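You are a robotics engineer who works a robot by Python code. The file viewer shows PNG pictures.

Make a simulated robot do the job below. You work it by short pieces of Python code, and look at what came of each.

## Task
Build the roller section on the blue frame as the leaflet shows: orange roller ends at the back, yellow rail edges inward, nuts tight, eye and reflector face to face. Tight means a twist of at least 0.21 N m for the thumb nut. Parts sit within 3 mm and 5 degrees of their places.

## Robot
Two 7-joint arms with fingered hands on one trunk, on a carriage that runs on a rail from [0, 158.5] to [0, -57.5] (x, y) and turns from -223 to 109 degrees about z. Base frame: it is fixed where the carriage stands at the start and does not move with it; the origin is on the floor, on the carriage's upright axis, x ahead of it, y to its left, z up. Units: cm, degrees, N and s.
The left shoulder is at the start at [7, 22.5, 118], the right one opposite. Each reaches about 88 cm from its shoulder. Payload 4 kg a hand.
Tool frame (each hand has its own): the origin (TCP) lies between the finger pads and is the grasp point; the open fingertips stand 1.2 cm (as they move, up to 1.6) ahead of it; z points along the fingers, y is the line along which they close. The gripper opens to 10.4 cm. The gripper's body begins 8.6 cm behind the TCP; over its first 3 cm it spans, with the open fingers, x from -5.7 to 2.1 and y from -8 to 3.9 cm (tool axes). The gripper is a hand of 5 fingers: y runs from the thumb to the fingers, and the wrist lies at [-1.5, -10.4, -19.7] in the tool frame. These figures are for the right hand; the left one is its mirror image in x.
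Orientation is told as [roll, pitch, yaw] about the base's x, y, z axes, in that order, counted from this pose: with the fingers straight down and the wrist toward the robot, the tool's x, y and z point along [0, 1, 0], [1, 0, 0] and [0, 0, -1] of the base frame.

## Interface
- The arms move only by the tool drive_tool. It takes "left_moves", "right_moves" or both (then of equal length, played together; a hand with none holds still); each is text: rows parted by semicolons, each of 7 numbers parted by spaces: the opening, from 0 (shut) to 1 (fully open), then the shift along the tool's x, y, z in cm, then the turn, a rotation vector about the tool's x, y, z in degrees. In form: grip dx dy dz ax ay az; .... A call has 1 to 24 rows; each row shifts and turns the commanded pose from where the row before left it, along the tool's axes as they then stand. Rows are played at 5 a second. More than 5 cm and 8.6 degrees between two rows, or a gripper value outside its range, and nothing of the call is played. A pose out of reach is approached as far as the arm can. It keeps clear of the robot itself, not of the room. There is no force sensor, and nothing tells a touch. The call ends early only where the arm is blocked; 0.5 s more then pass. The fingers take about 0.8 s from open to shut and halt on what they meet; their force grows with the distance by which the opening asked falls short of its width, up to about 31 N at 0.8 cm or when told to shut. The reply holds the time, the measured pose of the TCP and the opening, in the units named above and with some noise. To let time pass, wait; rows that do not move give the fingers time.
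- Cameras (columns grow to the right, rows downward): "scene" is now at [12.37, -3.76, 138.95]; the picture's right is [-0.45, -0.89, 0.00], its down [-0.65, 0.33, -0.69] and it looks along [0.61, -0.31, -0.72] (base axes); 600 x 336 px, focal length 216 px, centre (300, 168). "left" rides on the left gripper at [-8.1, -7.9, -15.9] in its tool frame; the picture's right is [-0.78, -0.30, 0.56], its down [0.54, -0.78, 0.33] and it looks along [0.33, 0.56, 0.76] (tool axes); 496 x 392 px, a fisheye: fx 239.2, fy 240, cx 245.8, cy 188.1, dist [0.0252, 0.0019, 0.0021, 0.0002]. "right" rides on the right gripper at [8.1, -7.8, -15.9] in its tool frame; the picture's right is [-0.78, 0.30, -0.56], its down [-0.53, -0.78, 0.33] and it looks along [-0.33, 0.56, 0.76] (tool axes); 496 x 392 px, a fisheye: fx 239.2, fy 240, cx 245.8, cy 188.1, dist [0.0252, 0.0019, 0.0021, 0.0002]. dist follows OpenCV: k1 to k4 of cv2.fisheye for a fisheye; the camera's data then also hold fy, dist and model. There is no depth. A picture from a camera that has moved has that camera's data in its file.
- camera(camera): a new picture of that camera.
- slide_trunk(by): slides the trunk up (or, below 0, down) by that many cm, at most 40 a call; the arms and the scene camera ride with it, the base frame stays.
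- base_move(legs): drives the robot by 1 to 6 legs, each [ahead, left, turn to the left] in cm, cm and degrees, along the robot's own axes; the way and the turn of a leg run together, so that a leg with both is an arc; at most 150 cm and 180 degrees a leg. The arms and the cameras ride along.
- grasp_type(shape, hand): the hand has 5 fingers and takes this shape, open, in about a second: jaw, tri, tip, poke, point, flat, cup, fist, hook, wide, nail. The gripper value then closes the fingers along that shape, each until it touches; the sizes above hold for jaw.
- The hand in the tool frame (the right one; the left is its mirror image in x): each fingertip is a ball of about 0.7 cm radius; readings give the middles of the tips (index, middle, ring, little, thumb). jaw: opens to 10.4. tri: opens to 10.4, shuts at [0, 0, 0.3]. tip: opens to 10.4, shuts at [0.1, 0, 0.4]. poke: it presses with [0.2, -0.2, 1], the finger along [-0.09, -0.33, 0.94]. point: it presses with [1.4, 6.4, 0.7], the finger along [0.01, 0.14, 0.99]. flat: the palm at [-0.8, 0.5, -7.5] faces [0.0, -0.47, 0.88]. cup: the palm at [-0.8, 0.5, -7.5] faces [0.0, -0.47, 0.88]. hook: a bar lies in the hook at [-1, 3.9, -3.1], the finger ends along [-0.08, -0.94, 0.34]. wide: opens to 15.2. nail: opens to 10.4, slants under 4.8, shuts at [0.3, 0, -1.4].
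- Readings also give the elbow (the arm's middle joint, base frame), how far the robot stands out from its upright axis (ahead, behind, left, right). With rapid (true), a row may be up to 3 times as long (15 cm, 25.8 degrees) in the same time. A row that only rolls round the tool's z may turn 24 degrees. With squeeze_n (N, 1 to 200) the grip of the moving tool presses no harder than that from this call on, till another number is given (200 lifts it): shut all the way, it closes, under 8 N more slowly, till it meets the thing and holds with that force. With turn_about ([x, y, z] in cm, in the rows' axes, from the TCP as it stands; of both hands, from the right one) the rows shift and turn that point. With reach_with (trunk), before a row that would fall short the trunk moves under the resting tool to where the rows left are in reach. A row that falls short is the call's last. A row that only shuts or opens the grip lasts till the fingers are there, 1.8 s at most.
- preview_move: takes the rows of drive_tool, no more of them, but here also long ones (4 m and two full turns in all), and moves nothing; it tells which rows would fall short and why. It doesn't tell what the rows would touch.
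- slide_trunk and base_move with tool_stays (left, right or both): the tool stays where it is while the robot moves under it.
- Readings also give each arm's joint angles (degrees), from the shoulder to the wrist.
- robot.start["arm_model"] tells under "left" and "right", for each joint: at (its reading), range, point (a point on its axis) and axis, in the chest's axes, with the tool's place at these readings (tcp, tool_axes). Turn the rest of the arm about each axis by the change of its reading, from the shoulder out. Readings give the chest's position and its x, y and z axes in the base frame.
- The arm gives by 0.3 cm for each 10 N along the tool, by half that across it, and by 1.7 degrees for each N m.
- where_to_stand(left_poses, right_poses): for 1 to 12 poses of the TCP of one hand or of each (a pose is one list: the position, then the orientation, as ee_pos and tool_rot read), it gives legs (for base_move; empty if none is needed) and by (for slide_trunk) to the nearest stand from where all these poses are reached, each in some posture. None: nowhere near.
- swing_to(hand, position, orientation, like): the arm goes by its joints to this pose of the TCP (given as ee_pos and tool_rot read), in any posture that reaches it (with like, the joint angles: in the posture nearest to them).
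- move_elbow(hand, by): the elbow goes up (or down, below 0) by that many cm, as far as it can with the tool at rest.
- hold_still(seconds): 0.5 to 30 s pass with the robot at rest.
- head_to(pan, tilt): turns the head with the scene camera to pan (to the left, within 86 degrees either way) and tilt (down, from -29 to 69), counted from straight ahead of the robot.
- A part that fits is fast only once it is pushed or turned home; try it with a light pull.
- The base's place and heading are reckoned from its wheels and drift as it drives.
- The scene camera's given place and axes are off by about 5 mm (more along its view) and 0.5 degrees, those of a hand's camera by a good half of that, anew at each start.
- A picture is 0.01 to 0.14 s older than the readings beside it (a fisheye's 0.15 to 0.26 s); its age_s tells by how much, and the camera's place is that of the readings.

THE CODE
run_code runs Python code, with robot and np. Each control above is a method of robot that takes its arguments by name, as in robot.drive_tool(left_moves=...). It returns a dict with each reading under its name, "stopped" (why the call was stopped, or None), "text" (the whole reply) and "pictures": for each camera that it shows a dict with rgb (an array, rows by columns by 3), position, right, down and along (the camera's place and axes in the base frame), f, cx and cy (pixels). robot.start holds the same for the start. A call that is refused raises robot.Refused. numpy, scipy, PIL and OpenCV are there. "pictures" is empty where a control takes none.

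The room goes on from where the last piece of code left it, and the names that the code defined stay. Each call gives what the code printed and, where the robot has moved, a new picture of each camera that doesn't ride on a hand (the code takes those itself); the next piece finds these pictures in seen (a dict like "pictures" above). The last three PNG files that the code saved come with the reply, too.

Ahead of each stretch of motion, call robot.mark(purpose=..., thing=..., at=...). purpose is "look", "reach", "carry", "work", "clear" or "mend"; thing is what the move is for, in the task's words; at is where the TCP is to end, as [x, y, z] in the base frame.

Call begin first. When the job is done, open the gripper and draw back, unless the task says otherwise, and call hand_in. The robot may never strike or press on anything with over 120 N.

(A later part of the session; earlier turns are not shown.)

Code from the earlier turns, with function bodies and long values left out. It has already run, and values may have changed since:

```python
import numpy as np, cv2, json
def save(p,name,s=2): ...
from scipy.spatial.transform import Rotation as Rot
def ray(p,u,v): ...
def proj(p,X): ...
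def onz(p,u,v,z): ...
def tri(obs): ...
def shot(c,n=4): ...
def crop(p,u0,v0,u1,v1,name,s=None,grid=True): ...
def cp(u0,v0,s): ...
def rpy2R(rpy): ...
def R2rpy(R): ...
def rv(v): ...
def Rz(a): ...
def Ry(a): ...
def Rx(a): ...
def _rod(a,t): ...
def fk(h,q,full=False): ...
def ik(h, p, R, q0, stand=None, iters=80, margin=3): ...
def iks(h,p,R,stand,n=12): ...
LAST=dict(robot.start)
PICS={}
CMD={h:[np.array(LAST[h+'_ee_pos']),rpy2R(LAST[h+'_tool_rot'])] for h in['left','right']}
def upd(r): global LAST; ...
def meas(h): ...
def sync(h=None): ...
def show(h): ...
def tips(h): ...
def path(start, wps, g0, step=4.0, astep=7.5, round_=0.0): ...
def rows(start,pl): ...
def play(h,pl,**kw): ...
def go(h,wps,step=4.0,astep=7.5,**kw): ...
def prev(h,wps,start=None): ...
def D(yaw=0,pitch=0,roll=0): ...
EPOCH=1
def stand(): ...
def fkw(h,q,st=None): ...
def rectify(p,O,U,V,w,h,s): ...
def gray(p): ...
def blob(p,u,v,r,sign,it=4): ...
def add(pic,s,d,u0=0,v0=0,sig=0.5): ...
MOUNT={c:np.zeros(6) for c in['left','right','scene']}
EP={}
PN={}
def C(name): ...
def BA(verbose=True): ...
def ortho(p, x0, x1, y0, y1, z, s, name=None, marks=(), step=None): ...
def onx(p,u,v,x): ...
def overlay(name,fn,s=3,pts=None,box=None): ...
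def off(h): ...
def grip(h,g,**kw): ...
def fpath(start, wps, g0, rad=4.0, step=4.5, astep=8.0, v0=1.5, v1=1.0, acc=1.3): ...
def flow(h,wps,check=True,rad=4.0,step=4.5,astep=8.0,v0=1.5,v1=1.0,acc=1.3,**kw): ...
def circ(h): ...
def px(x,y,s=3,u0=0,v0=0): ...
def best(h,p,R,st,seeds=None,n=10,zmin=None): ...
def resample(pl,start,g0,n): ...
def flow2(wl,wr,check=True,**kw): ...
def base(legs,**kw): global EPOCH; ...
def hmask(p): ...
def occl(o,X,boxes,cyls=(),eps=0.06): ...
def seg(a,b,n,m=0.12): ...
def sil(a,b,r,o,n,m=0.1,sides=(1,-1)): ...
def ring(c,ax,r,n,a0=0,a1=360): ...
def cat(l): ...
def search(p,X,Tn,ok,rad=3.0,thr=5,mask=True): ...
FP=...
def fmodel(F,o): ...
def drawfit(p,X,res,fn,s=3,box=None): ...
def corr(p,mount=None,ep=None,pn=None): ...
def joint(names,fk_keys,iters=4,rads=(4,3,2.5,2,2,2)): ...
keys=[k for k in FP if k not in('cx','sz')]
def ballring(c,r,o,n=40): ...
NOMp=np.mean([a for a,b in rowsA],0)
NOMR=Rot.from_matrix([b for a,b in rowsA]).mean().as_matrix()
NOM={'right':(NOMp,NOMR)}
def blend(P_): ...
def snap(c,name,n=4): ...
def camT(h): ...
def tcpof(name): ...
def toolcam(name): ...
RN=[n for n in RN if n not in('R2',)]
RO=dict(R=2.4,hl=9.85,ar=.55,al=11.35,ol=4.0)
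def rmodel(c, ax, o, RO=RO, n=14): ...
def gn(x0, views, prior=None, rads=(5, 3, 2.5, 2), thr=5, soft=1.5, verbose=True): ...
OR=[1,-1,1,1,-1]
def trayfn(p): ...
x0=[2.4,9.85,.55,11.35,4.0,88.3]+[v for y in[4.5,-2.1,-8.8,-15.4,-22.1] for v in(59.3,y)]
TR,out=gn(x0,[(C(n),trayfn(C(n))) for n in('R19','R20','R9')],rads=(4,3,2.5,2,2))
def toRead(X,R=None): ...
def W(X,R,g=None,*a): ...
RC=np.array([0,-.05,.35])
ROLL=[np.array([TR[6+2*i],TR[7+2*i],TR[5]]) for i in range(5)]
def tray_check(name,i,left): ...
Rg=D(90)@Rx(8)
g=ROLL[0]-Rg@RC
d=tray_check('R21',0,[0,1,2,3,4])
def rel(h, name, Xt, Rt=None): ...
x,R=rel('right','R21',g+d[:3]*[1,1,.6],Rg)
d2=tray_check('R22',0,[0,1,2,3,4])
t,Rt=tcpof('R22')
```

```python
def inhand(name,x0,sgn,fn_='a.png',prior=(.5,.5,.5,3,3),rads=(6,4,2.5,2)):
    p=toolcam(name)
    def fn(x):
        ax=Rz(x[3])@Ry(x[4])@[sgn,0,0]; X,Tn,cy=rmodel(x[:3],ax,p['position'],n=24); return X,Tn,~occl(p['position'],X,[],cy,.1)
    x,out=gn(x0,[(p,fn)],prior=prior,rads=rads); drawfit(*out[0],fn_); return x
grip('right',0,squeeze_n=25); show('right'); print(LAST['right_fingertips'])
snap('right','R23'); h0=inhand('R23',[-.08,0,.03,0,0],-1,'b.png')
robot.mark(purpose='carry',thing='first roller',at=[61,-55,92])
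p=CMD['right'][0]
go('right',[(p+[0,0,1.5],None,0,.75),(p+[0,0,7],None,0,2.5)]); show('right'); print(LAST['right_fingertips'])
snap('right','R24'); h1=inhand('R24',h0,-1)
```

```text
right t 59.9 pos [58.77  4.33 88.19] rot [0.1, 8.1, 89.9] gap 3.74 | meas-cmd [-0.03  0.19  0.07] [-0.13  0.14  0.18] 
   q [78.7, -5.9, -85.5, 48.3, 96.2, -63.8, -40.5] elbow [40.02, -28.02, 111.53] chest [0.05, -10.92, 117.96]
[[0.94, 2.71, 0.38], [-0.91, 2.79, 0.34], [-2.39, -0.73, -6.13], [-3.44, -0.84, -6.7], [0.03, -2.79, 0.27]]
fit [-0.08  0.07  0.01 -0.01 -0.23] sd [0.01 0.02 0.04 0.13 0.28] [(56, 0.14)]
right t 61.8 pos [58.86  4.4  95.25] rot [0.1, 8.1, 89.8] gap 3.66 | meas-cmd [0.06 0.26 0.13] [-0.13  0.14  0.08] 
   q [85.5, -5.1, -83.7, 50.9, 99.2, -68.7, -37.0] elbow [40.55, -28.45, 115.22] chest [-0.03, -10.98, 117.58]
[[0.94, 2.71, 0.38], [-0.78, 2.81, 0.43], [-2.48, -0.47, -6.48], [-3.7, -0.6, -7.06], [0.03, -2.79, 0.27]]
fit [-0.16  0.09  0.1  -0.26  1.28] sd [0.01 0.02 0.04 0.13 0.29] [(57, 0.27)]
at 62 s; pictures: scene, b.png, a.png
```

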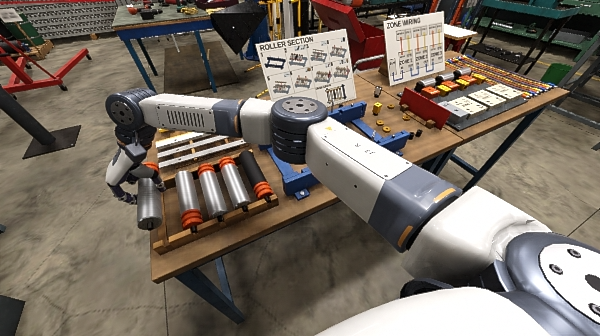

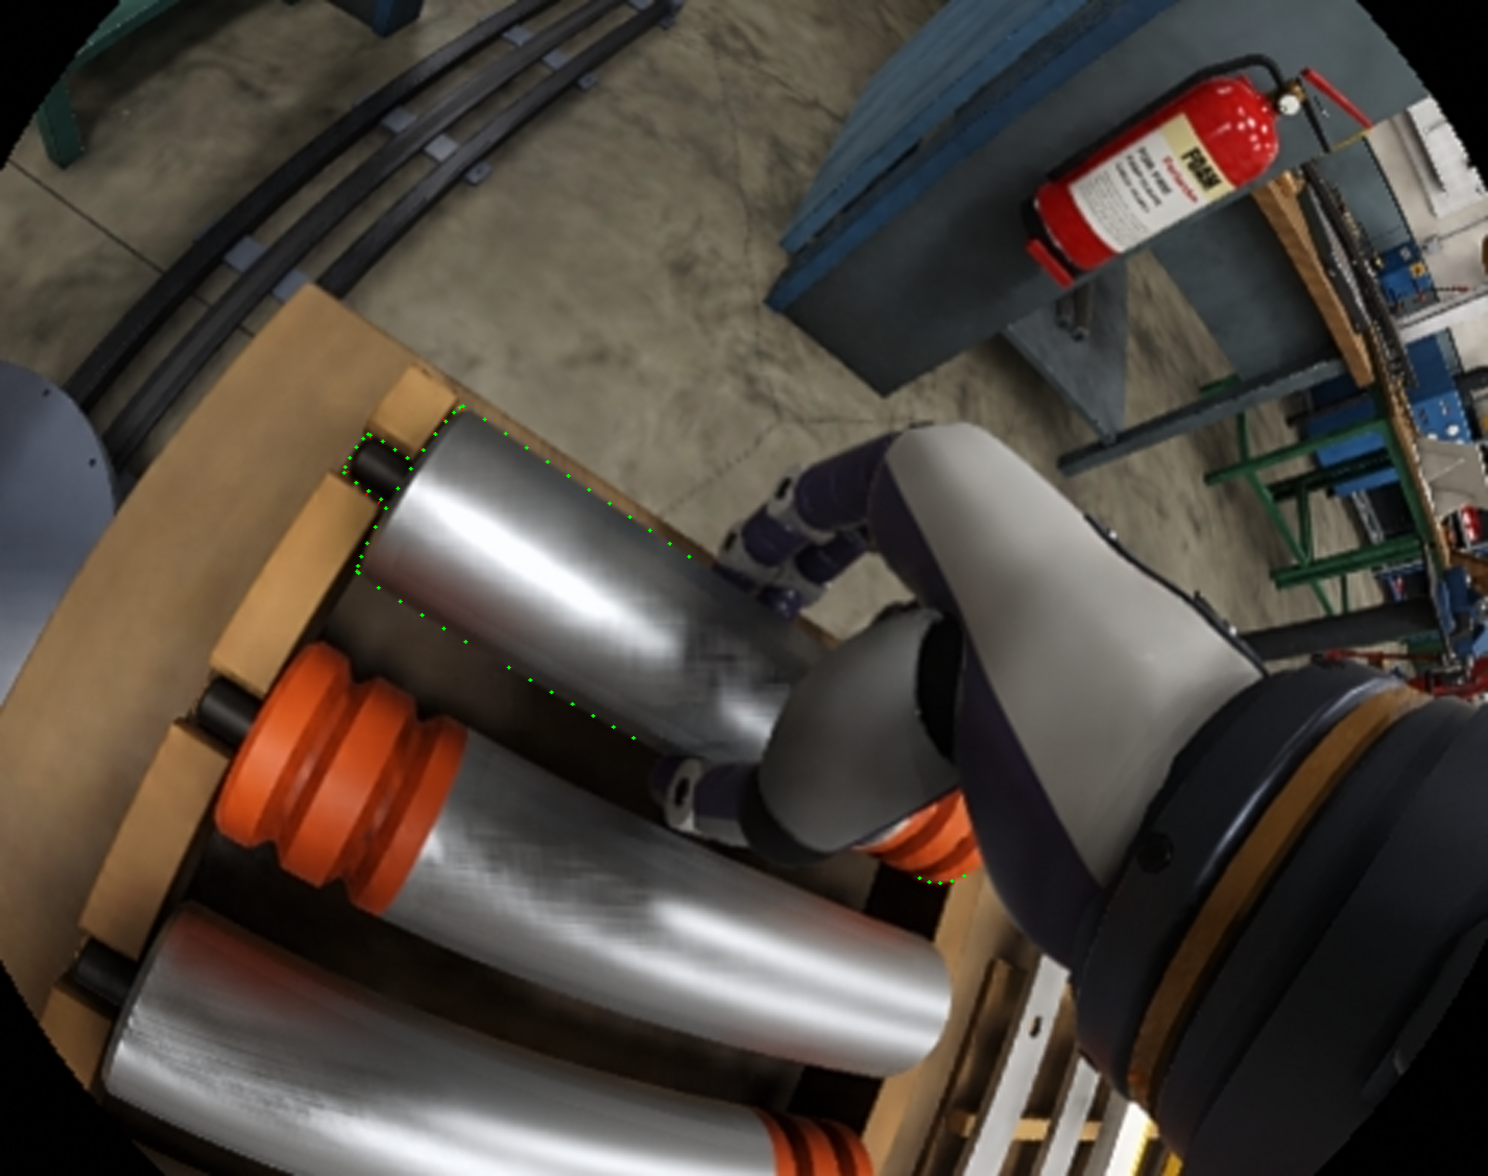

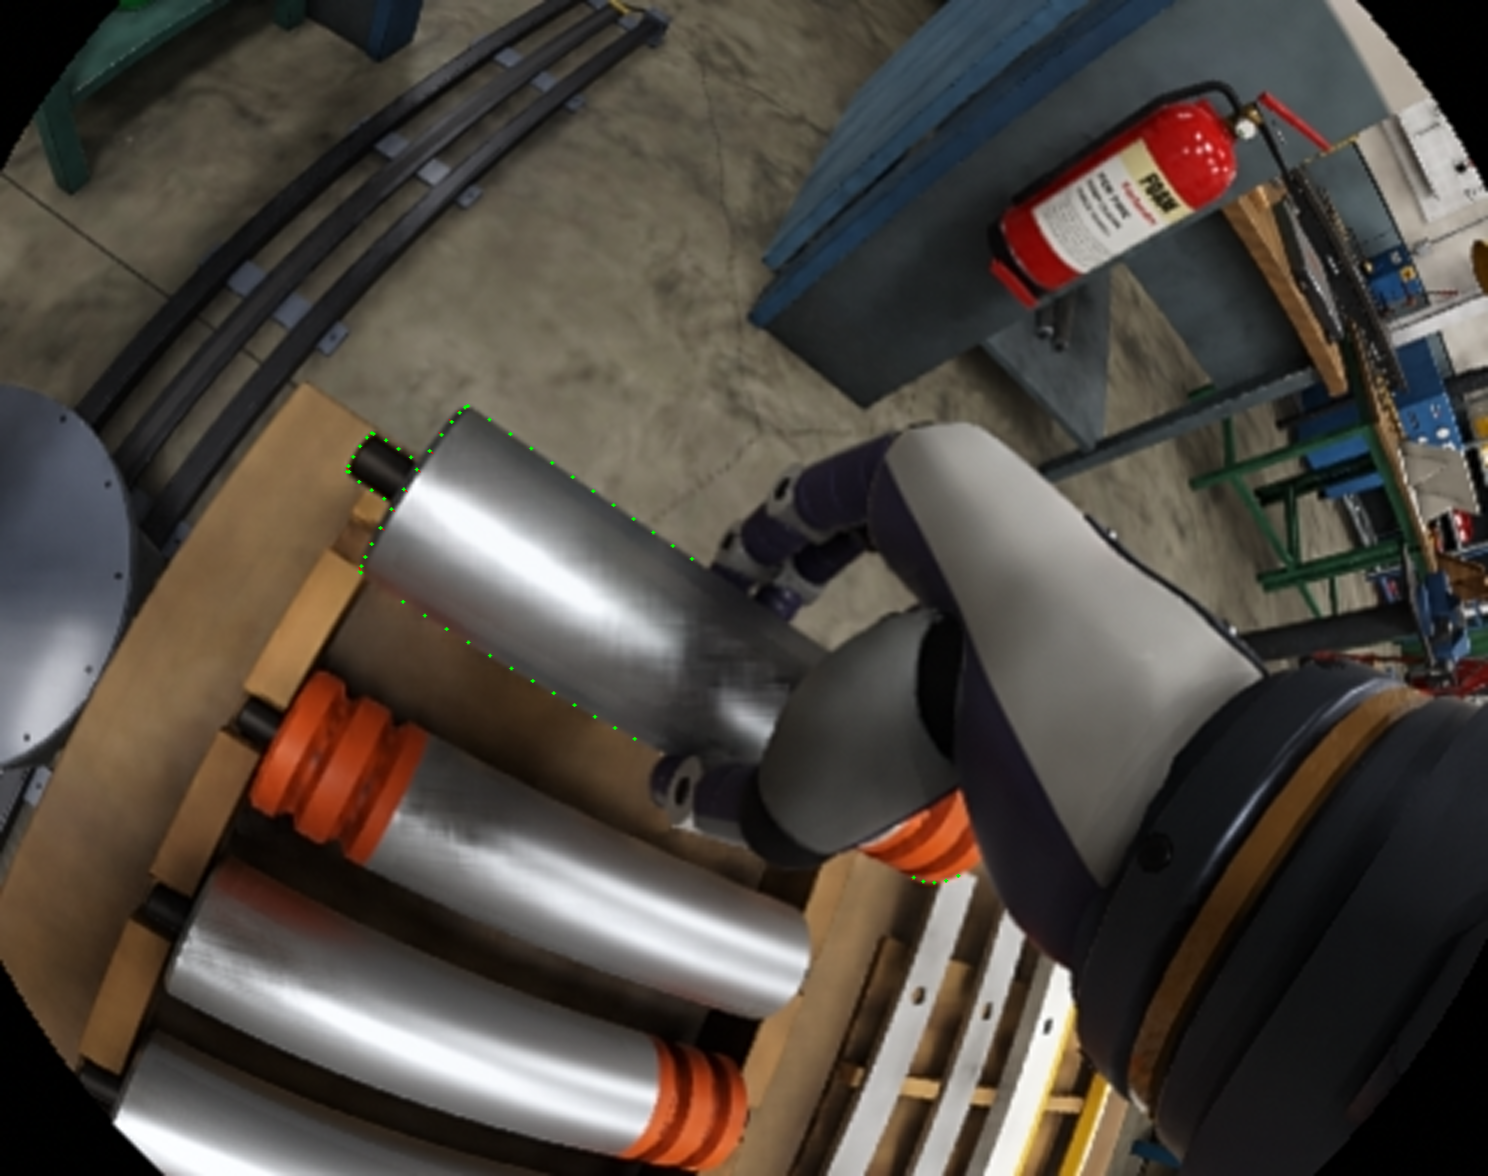

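```python
def slot(i,z): return np.array([FP['xc'],FP['yc']+(2-i)*FP['pitch'],z])
def tcp_for(hh,Xc,Rn):
    # TCP pose that puts the held roller (hh) at Xc, level and square; Rn nominal tool orientation
    R=Rn@(Rz(hh[3])@Ry(hh[4])).T; return np.array(Xc)-R@hh[:3],R
def locate(name,extra=None,fn_='b.png',rads=(6,4,2.5,2),prior=(.15,.15,.12,.15,.15,.15),mask=True,keep=None):
    P_=PICS[name]; X,Tn,oc=fmodel(FP,C(name)['position']); p0=C(name); vis=~occl(*oc)
    if extra is not None: vis&=~occl(p0['position'],X,*extra,-.5)
    if keep is not None: vis&=keep(X)
    x,out=gn(np.zeros(6),[(lambda x:corr(P_,pn=x),lambda x:(X,Tn,vis),mask)],prior=prior,rads=rads); PN[name]=x
    if fn_: drawfit(*out[0],fn_)
    return x
PLACED=[]
def roller_state(name,hh,sgn):
    t,R=tcpof(name); c=t+R@hh[:3]; ax=R@Rz(hh[3])@Ry(hh[4])@[sgn,0,0]; return c,ax
def roller_check(name,hh,sgn,i):
    hh=inhand(name,hh,sgn,prior=(.3,.3,.3,1.5,1.5)); c,ax=roller_state(name,hh,sgn)
    cy=[(c-ax*9.8,c+ax*9.8,2.5),(c-ax*11.4,c+ax*11.4,.7)]
    for j in PLACED: s=slot(j,91.62); cy+=[(s-[9.8,0,0],s+[9.8,0,0],2.5),(s-[11.4,0,0],s+[11.4,0,0],.75)]
    locate(name,([],cy)); c,ax=roller_state(name,hh,sgn); s=slot(i,91.62)
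    print('centre-slot',(c-s).round(2),'front end',(c-ax*11-s+[11,0,0]).round(2),'back end',(c+ax*11-s-[11,0,0]).round(2)); return hh
Rn=D(90)@Rx(8); x,R=tcp_for(h1*[1,1,1,1,.5],slot(3,94.2),Rn); p=CMD['right'][0]
flow('right',[([p[0],p[1]-2,103.5],None,0),W([x[0],x[1],103.5],R,0,3),W(x,R,0)]); show('right')
snap('right','R25'); h2=roller_check('R25',h1,-1,3)
```

```text
right t 66.5 pos [ 60.88 -55.27  94.24] rot [-0.6, 8.1, 89.6] gap 3.66 | meas-cmd [ 0.13  0.04 -0.07] [-0.1   0.08 -0.12] 
   q [83.1, 50.1, -79.3, 46.4, 112.0, -92.0, -93.3] elbow [30.0, -58.59, 115.23] chest [-0.01, -11.1, 117.54]
fit [-0.22  0.06  0.04  0.14  2.8 ] sd [0.01 0.02 0.04 0.12 0.24] [(55, 0.17)]
fit [-0.11 -0.05  0.02  0.08 -0.1   0.03] sd [0.01 0.01 0.01 0.03 0.05 0.02] [(172, 0.22)]
centre-slot [ 0.07 -0.02  2.61] front end [0.08 0.14 3.01] back end [ 0.06 -0.17  2.2 ]
at 67 s; pictures: scene, a.png, b.png
```

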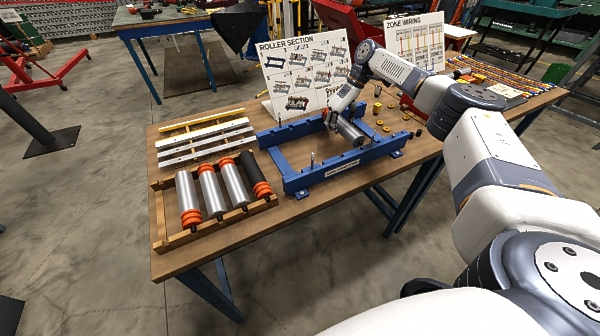

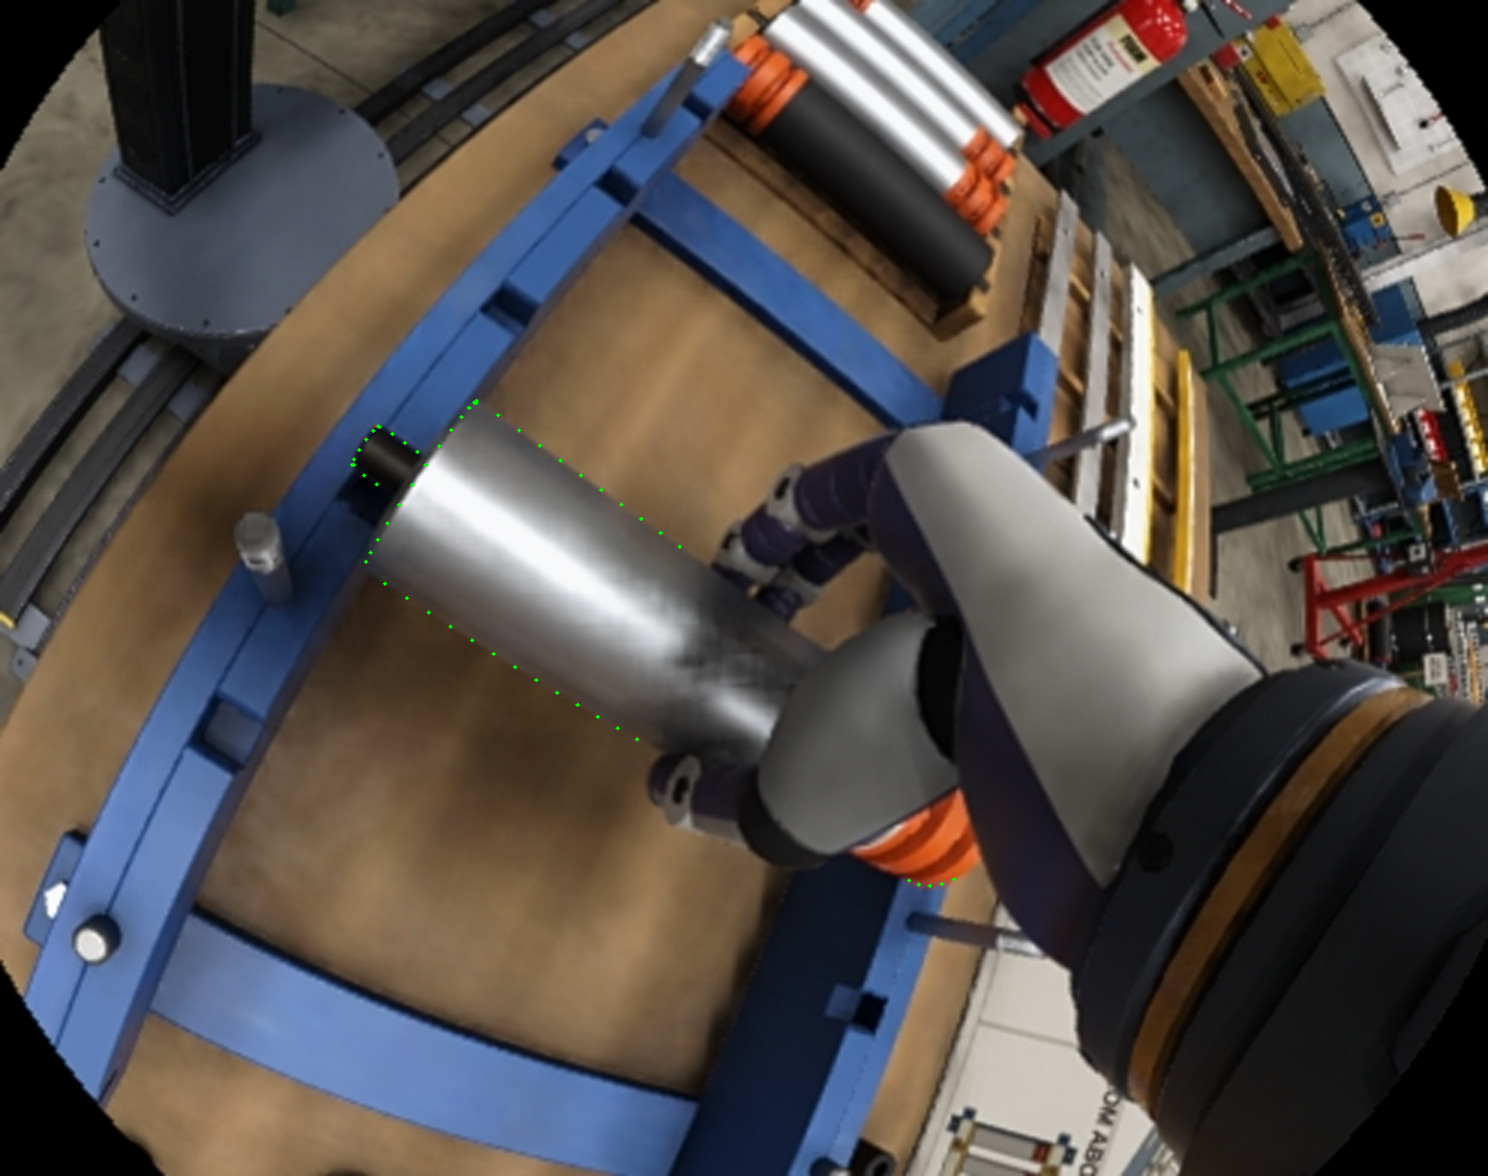

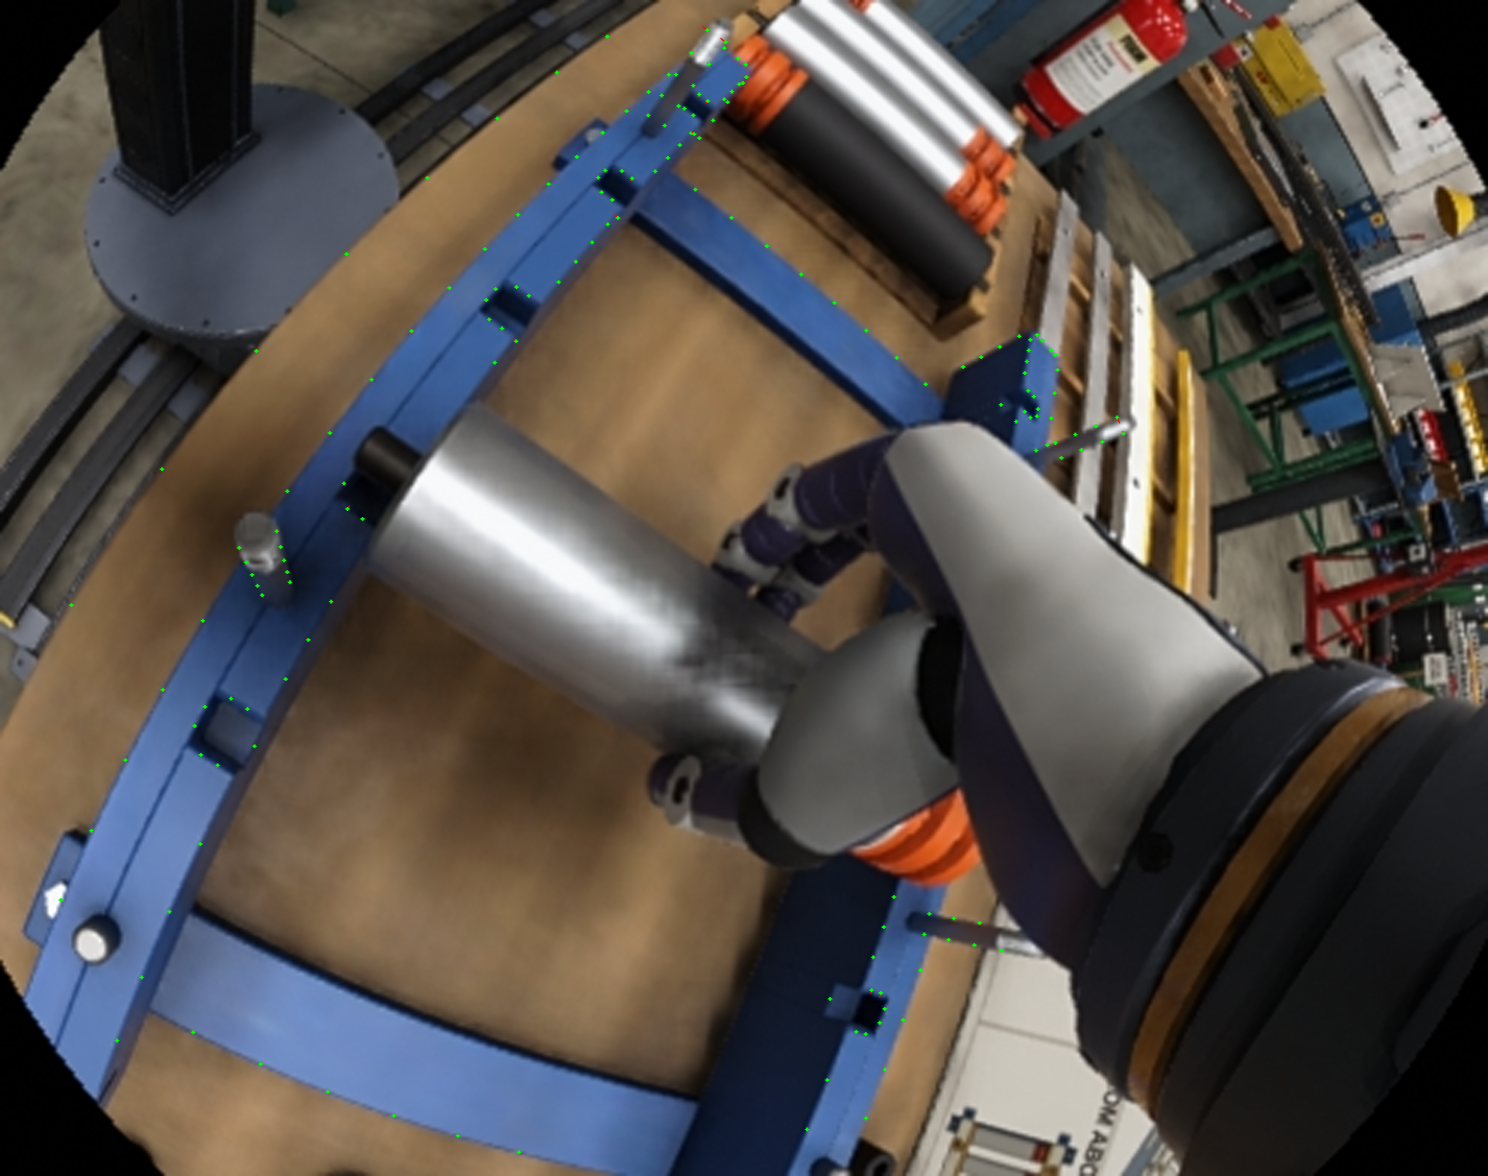

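```python
x,R=rel('right','R25',*tcp_for(h2,slot(3,93.25),Rn))
go('right',[(x,R,0,0.6)]); show('right')
snap('right','R26'); h3=roller_check('R26',h2,-1,3)
```

```text
right t 67.4 pos [ 60.73 -55.12  93.4 ] rot [-2.8, 7.8, 90.2] gap 3.66 | meas-cmd [0.05 0.17 0.07] [ 0.14 -0.   -0.01] 
   q [81.5, 52.0, -78.6, 49.7, 112.2, -89.4, -94.2] elbow [29.32, -59.19, 114.48] chest [-0.02, -11.09, 117.54]
fit [-0.22  0.05  0.03  0.11  2.63] sd [0.01 0.02 0.04 0.12 0.24] [(56, 0.2)]
fit [-0.12 -0.17 -0.05 -0.17  0.24  0.13] sd [0.01 0.01 0.01 0.03 0.05 0.02] [(173, 0.19)]
centre-slot [-0.07  0.04  1.76] front end [-0.07 -0.02  1.77] back end [-0.08  0.09  1.75]
at 67 s; pictures: scene, a.png, b.png
```

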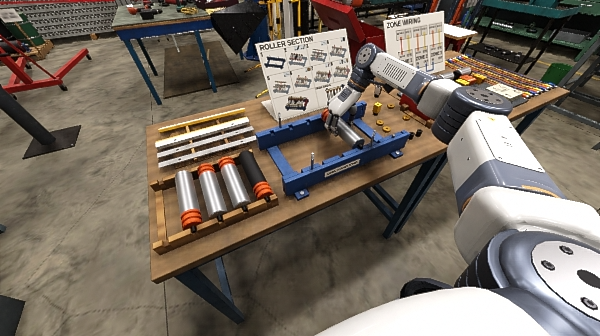

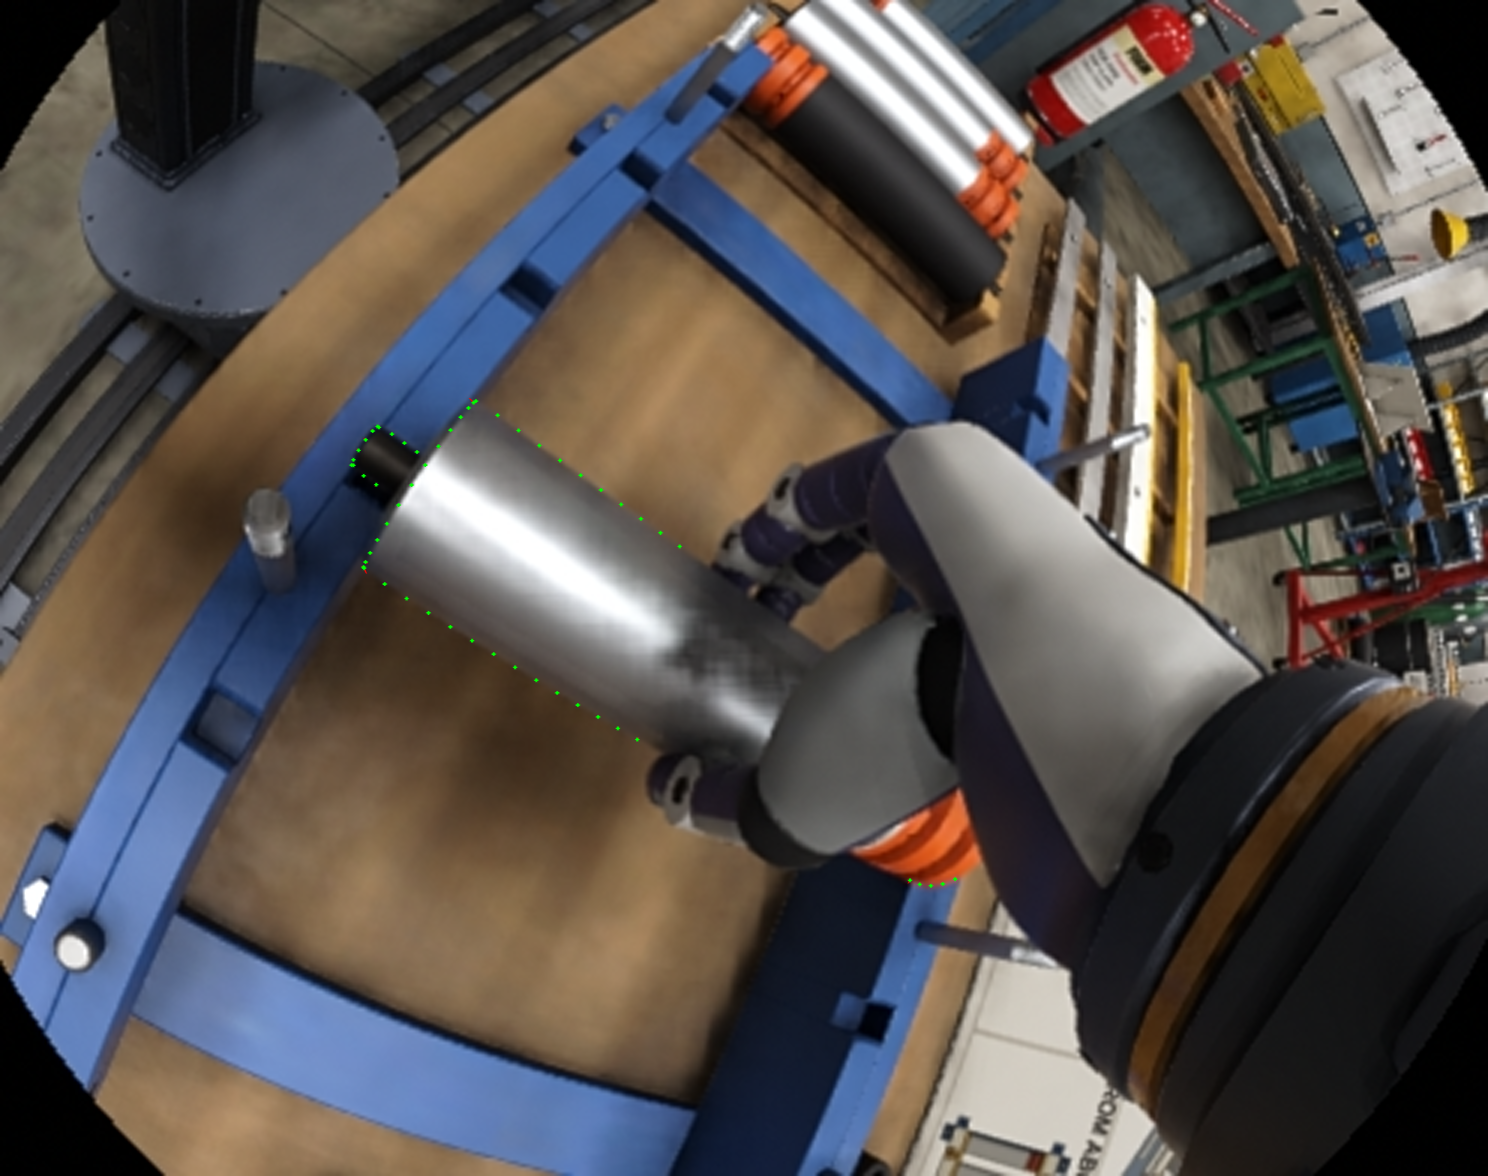

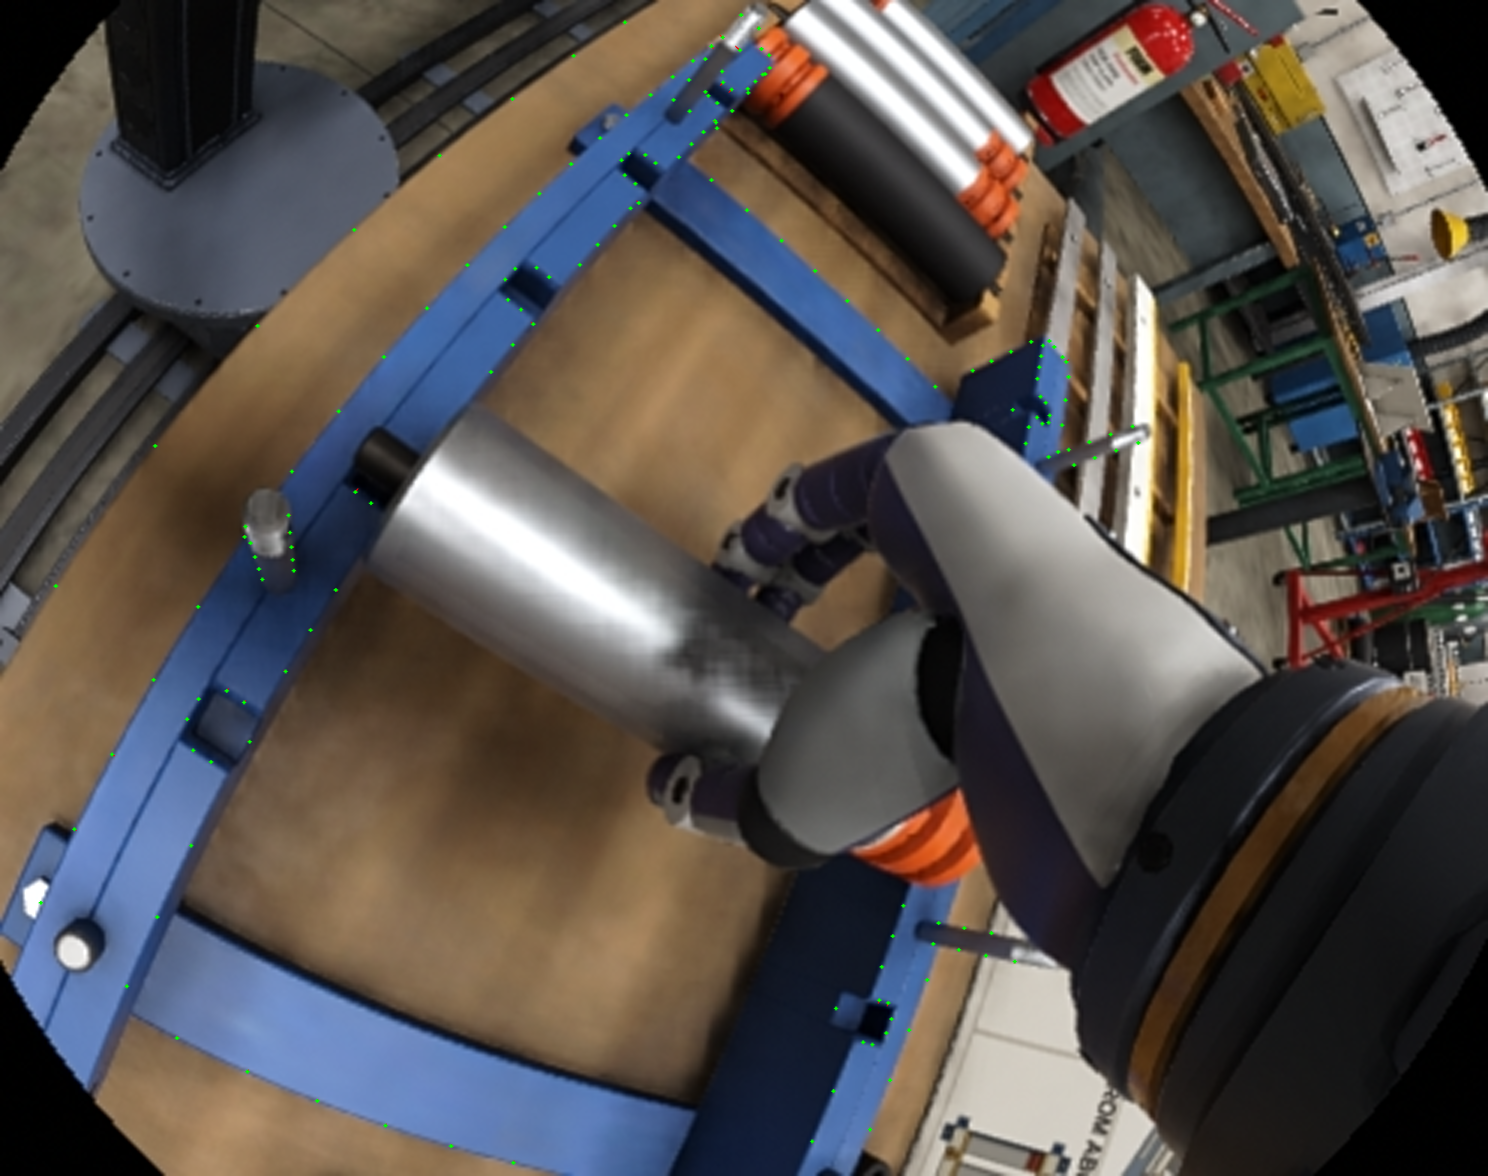

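```python
x,R=rel('right','R26',*tcp_for(h3,slot(3,91.6),Rn))
go('right',[(x,None,0,0.6)]); show('right')
snap('right','R27'); h4=roller_check('R27',h3,-1,3)
```

```text
right t 68.5 pos [ 60.79 -55.21  91.75] rot [-2.8, 7.8, 90.2] gap 3.6 | meas-cmd [0.04 0.12 0.2 ] [ 0.14 -0.   -0.01] 
   q [79.6, 51.3, -78.2, 48.3, 112.0, -88.2, -95.7] elbow [29.56, -59.02, 113.88] chest [-0.02, -11.09, 117.55]
fit [-0.25  0.05  0.07  0.22  3.34] sd [0.01 0.02 0.04 0.12 0.22] [(57, 0.19)]
fit [-0.03 -0.09 -0.06 -0.    0.04  0.02] sd [0.01 0.01 0.01 0.03 0.05 0.02] [(167, 0.19)]
centre-slot [ 0.1  -0.04 -0.04] front end [ 0.1  -0.04  0.08] back end [ 0.1  -0.05 -0.16]
at 69 s; pictures: scene, a.png, b.png
```

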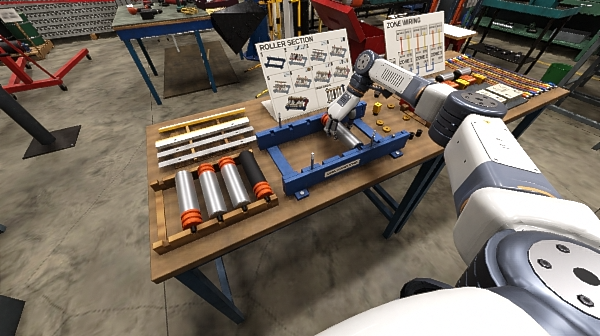

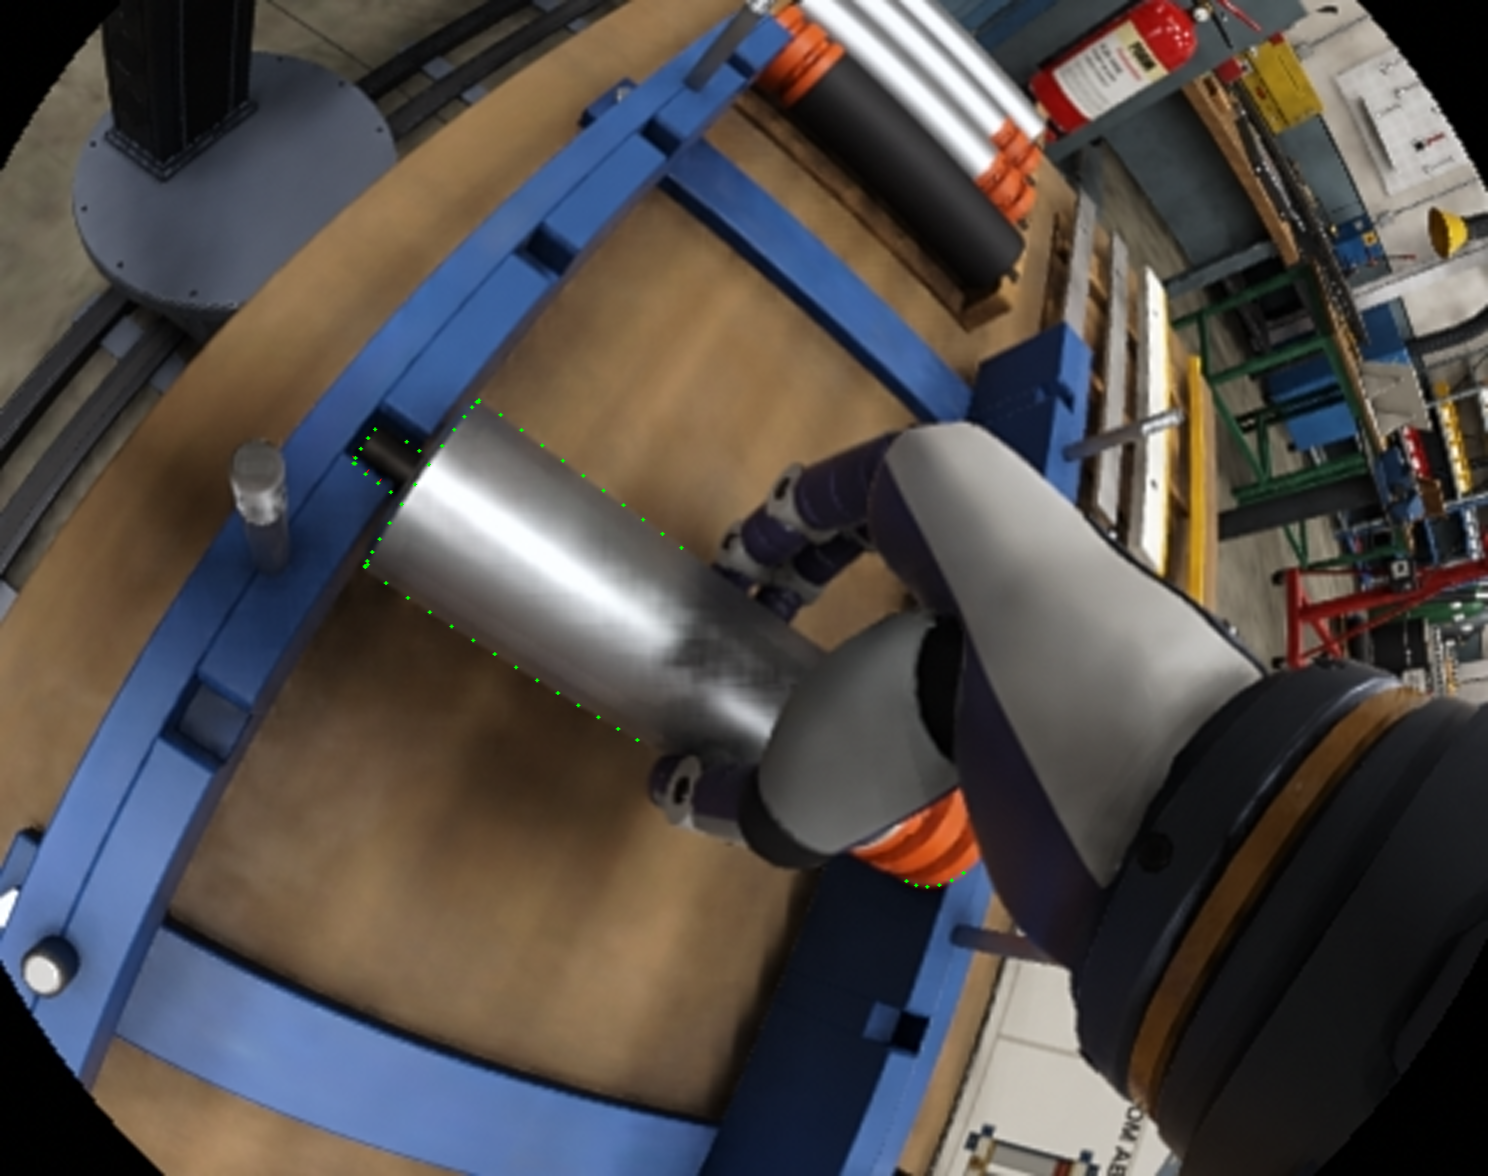

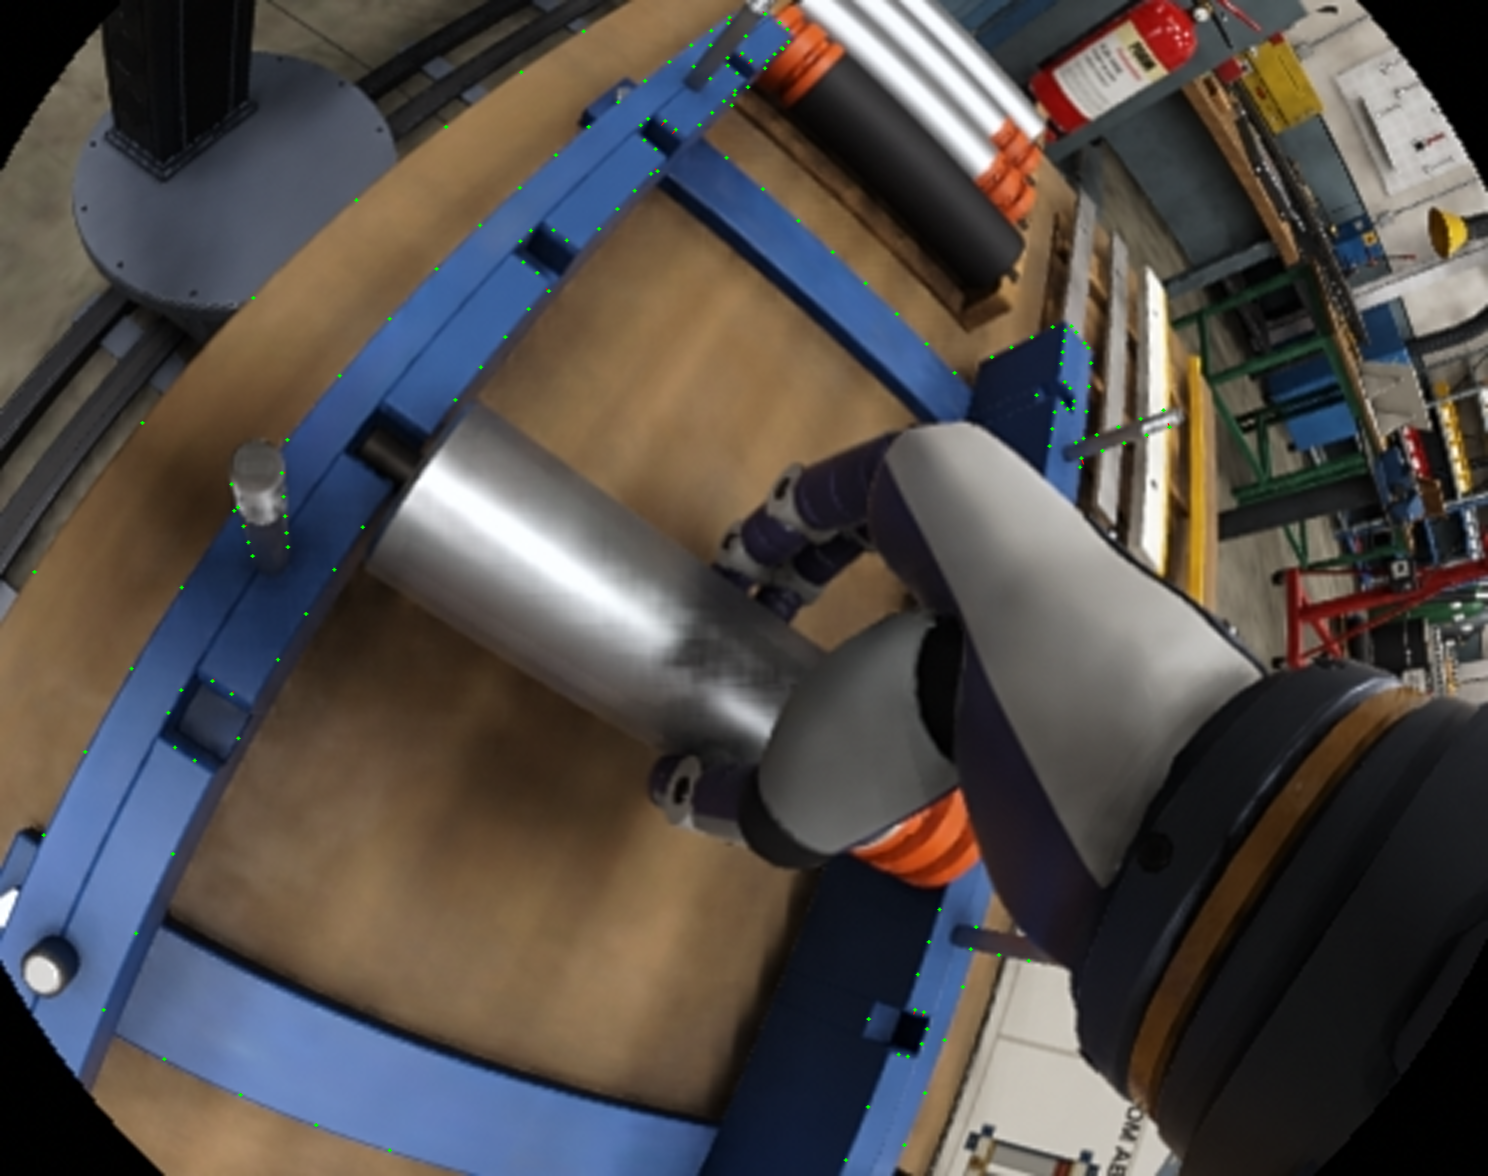

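```python
robot.mark(purpose='clear',thing='first roller',at=[61,-54,102])
grip('right',0.51); PLACED.append(3)
def to_tray(i,left,name):
    global g
    robot.mark(purpose='reach',thing='roller %d in the tray'%(i+1),at=[59,round(ROLL[i][1],1),88.5])
    p,R=CMD['right']; g=ROLL[i]-Rg@RC
    flow('right',[(p-R@[0,0,12],R,0.51,3),W(g-Rg@[0,0,14],Rg,0.51),W(g-Rg@[0,0,3.5],Rg,0.51)]); show('right')
    snap('right',name); d=tray_check(name,i,left); print('tcp-aim',(tcpof(name)[0]-(g-Rg@[0,0,3.5])).round(2)); return d
RC=np.array([0,0,.15])
d=to_tray(1,[1,2,3,4],'R28')
```

```text
right t 74.7 pos [59.09 -1.78 91.85] rot [-0.1, 8.2, 90.0] gap 5.35 | meas-cmd [ 0.19  0.12 -0.06] [-0.2  -0.1   0.04] 
   q [83.5, 5.2, -87.0, 61.1, 100.4, -65.5, -38.2] elbow [40.7, -34.56, 113.65] chest [0.05, -11.07, 117.52]
fit [ 0.13 -0.07 -0.1  -0.12] sd [0.01 0.01 0.03 0.08] [(63, 0.62)]
tcp-aim [ 0.2   0.13 -0.04]
at 75 s; pictures: scene, a.png
```

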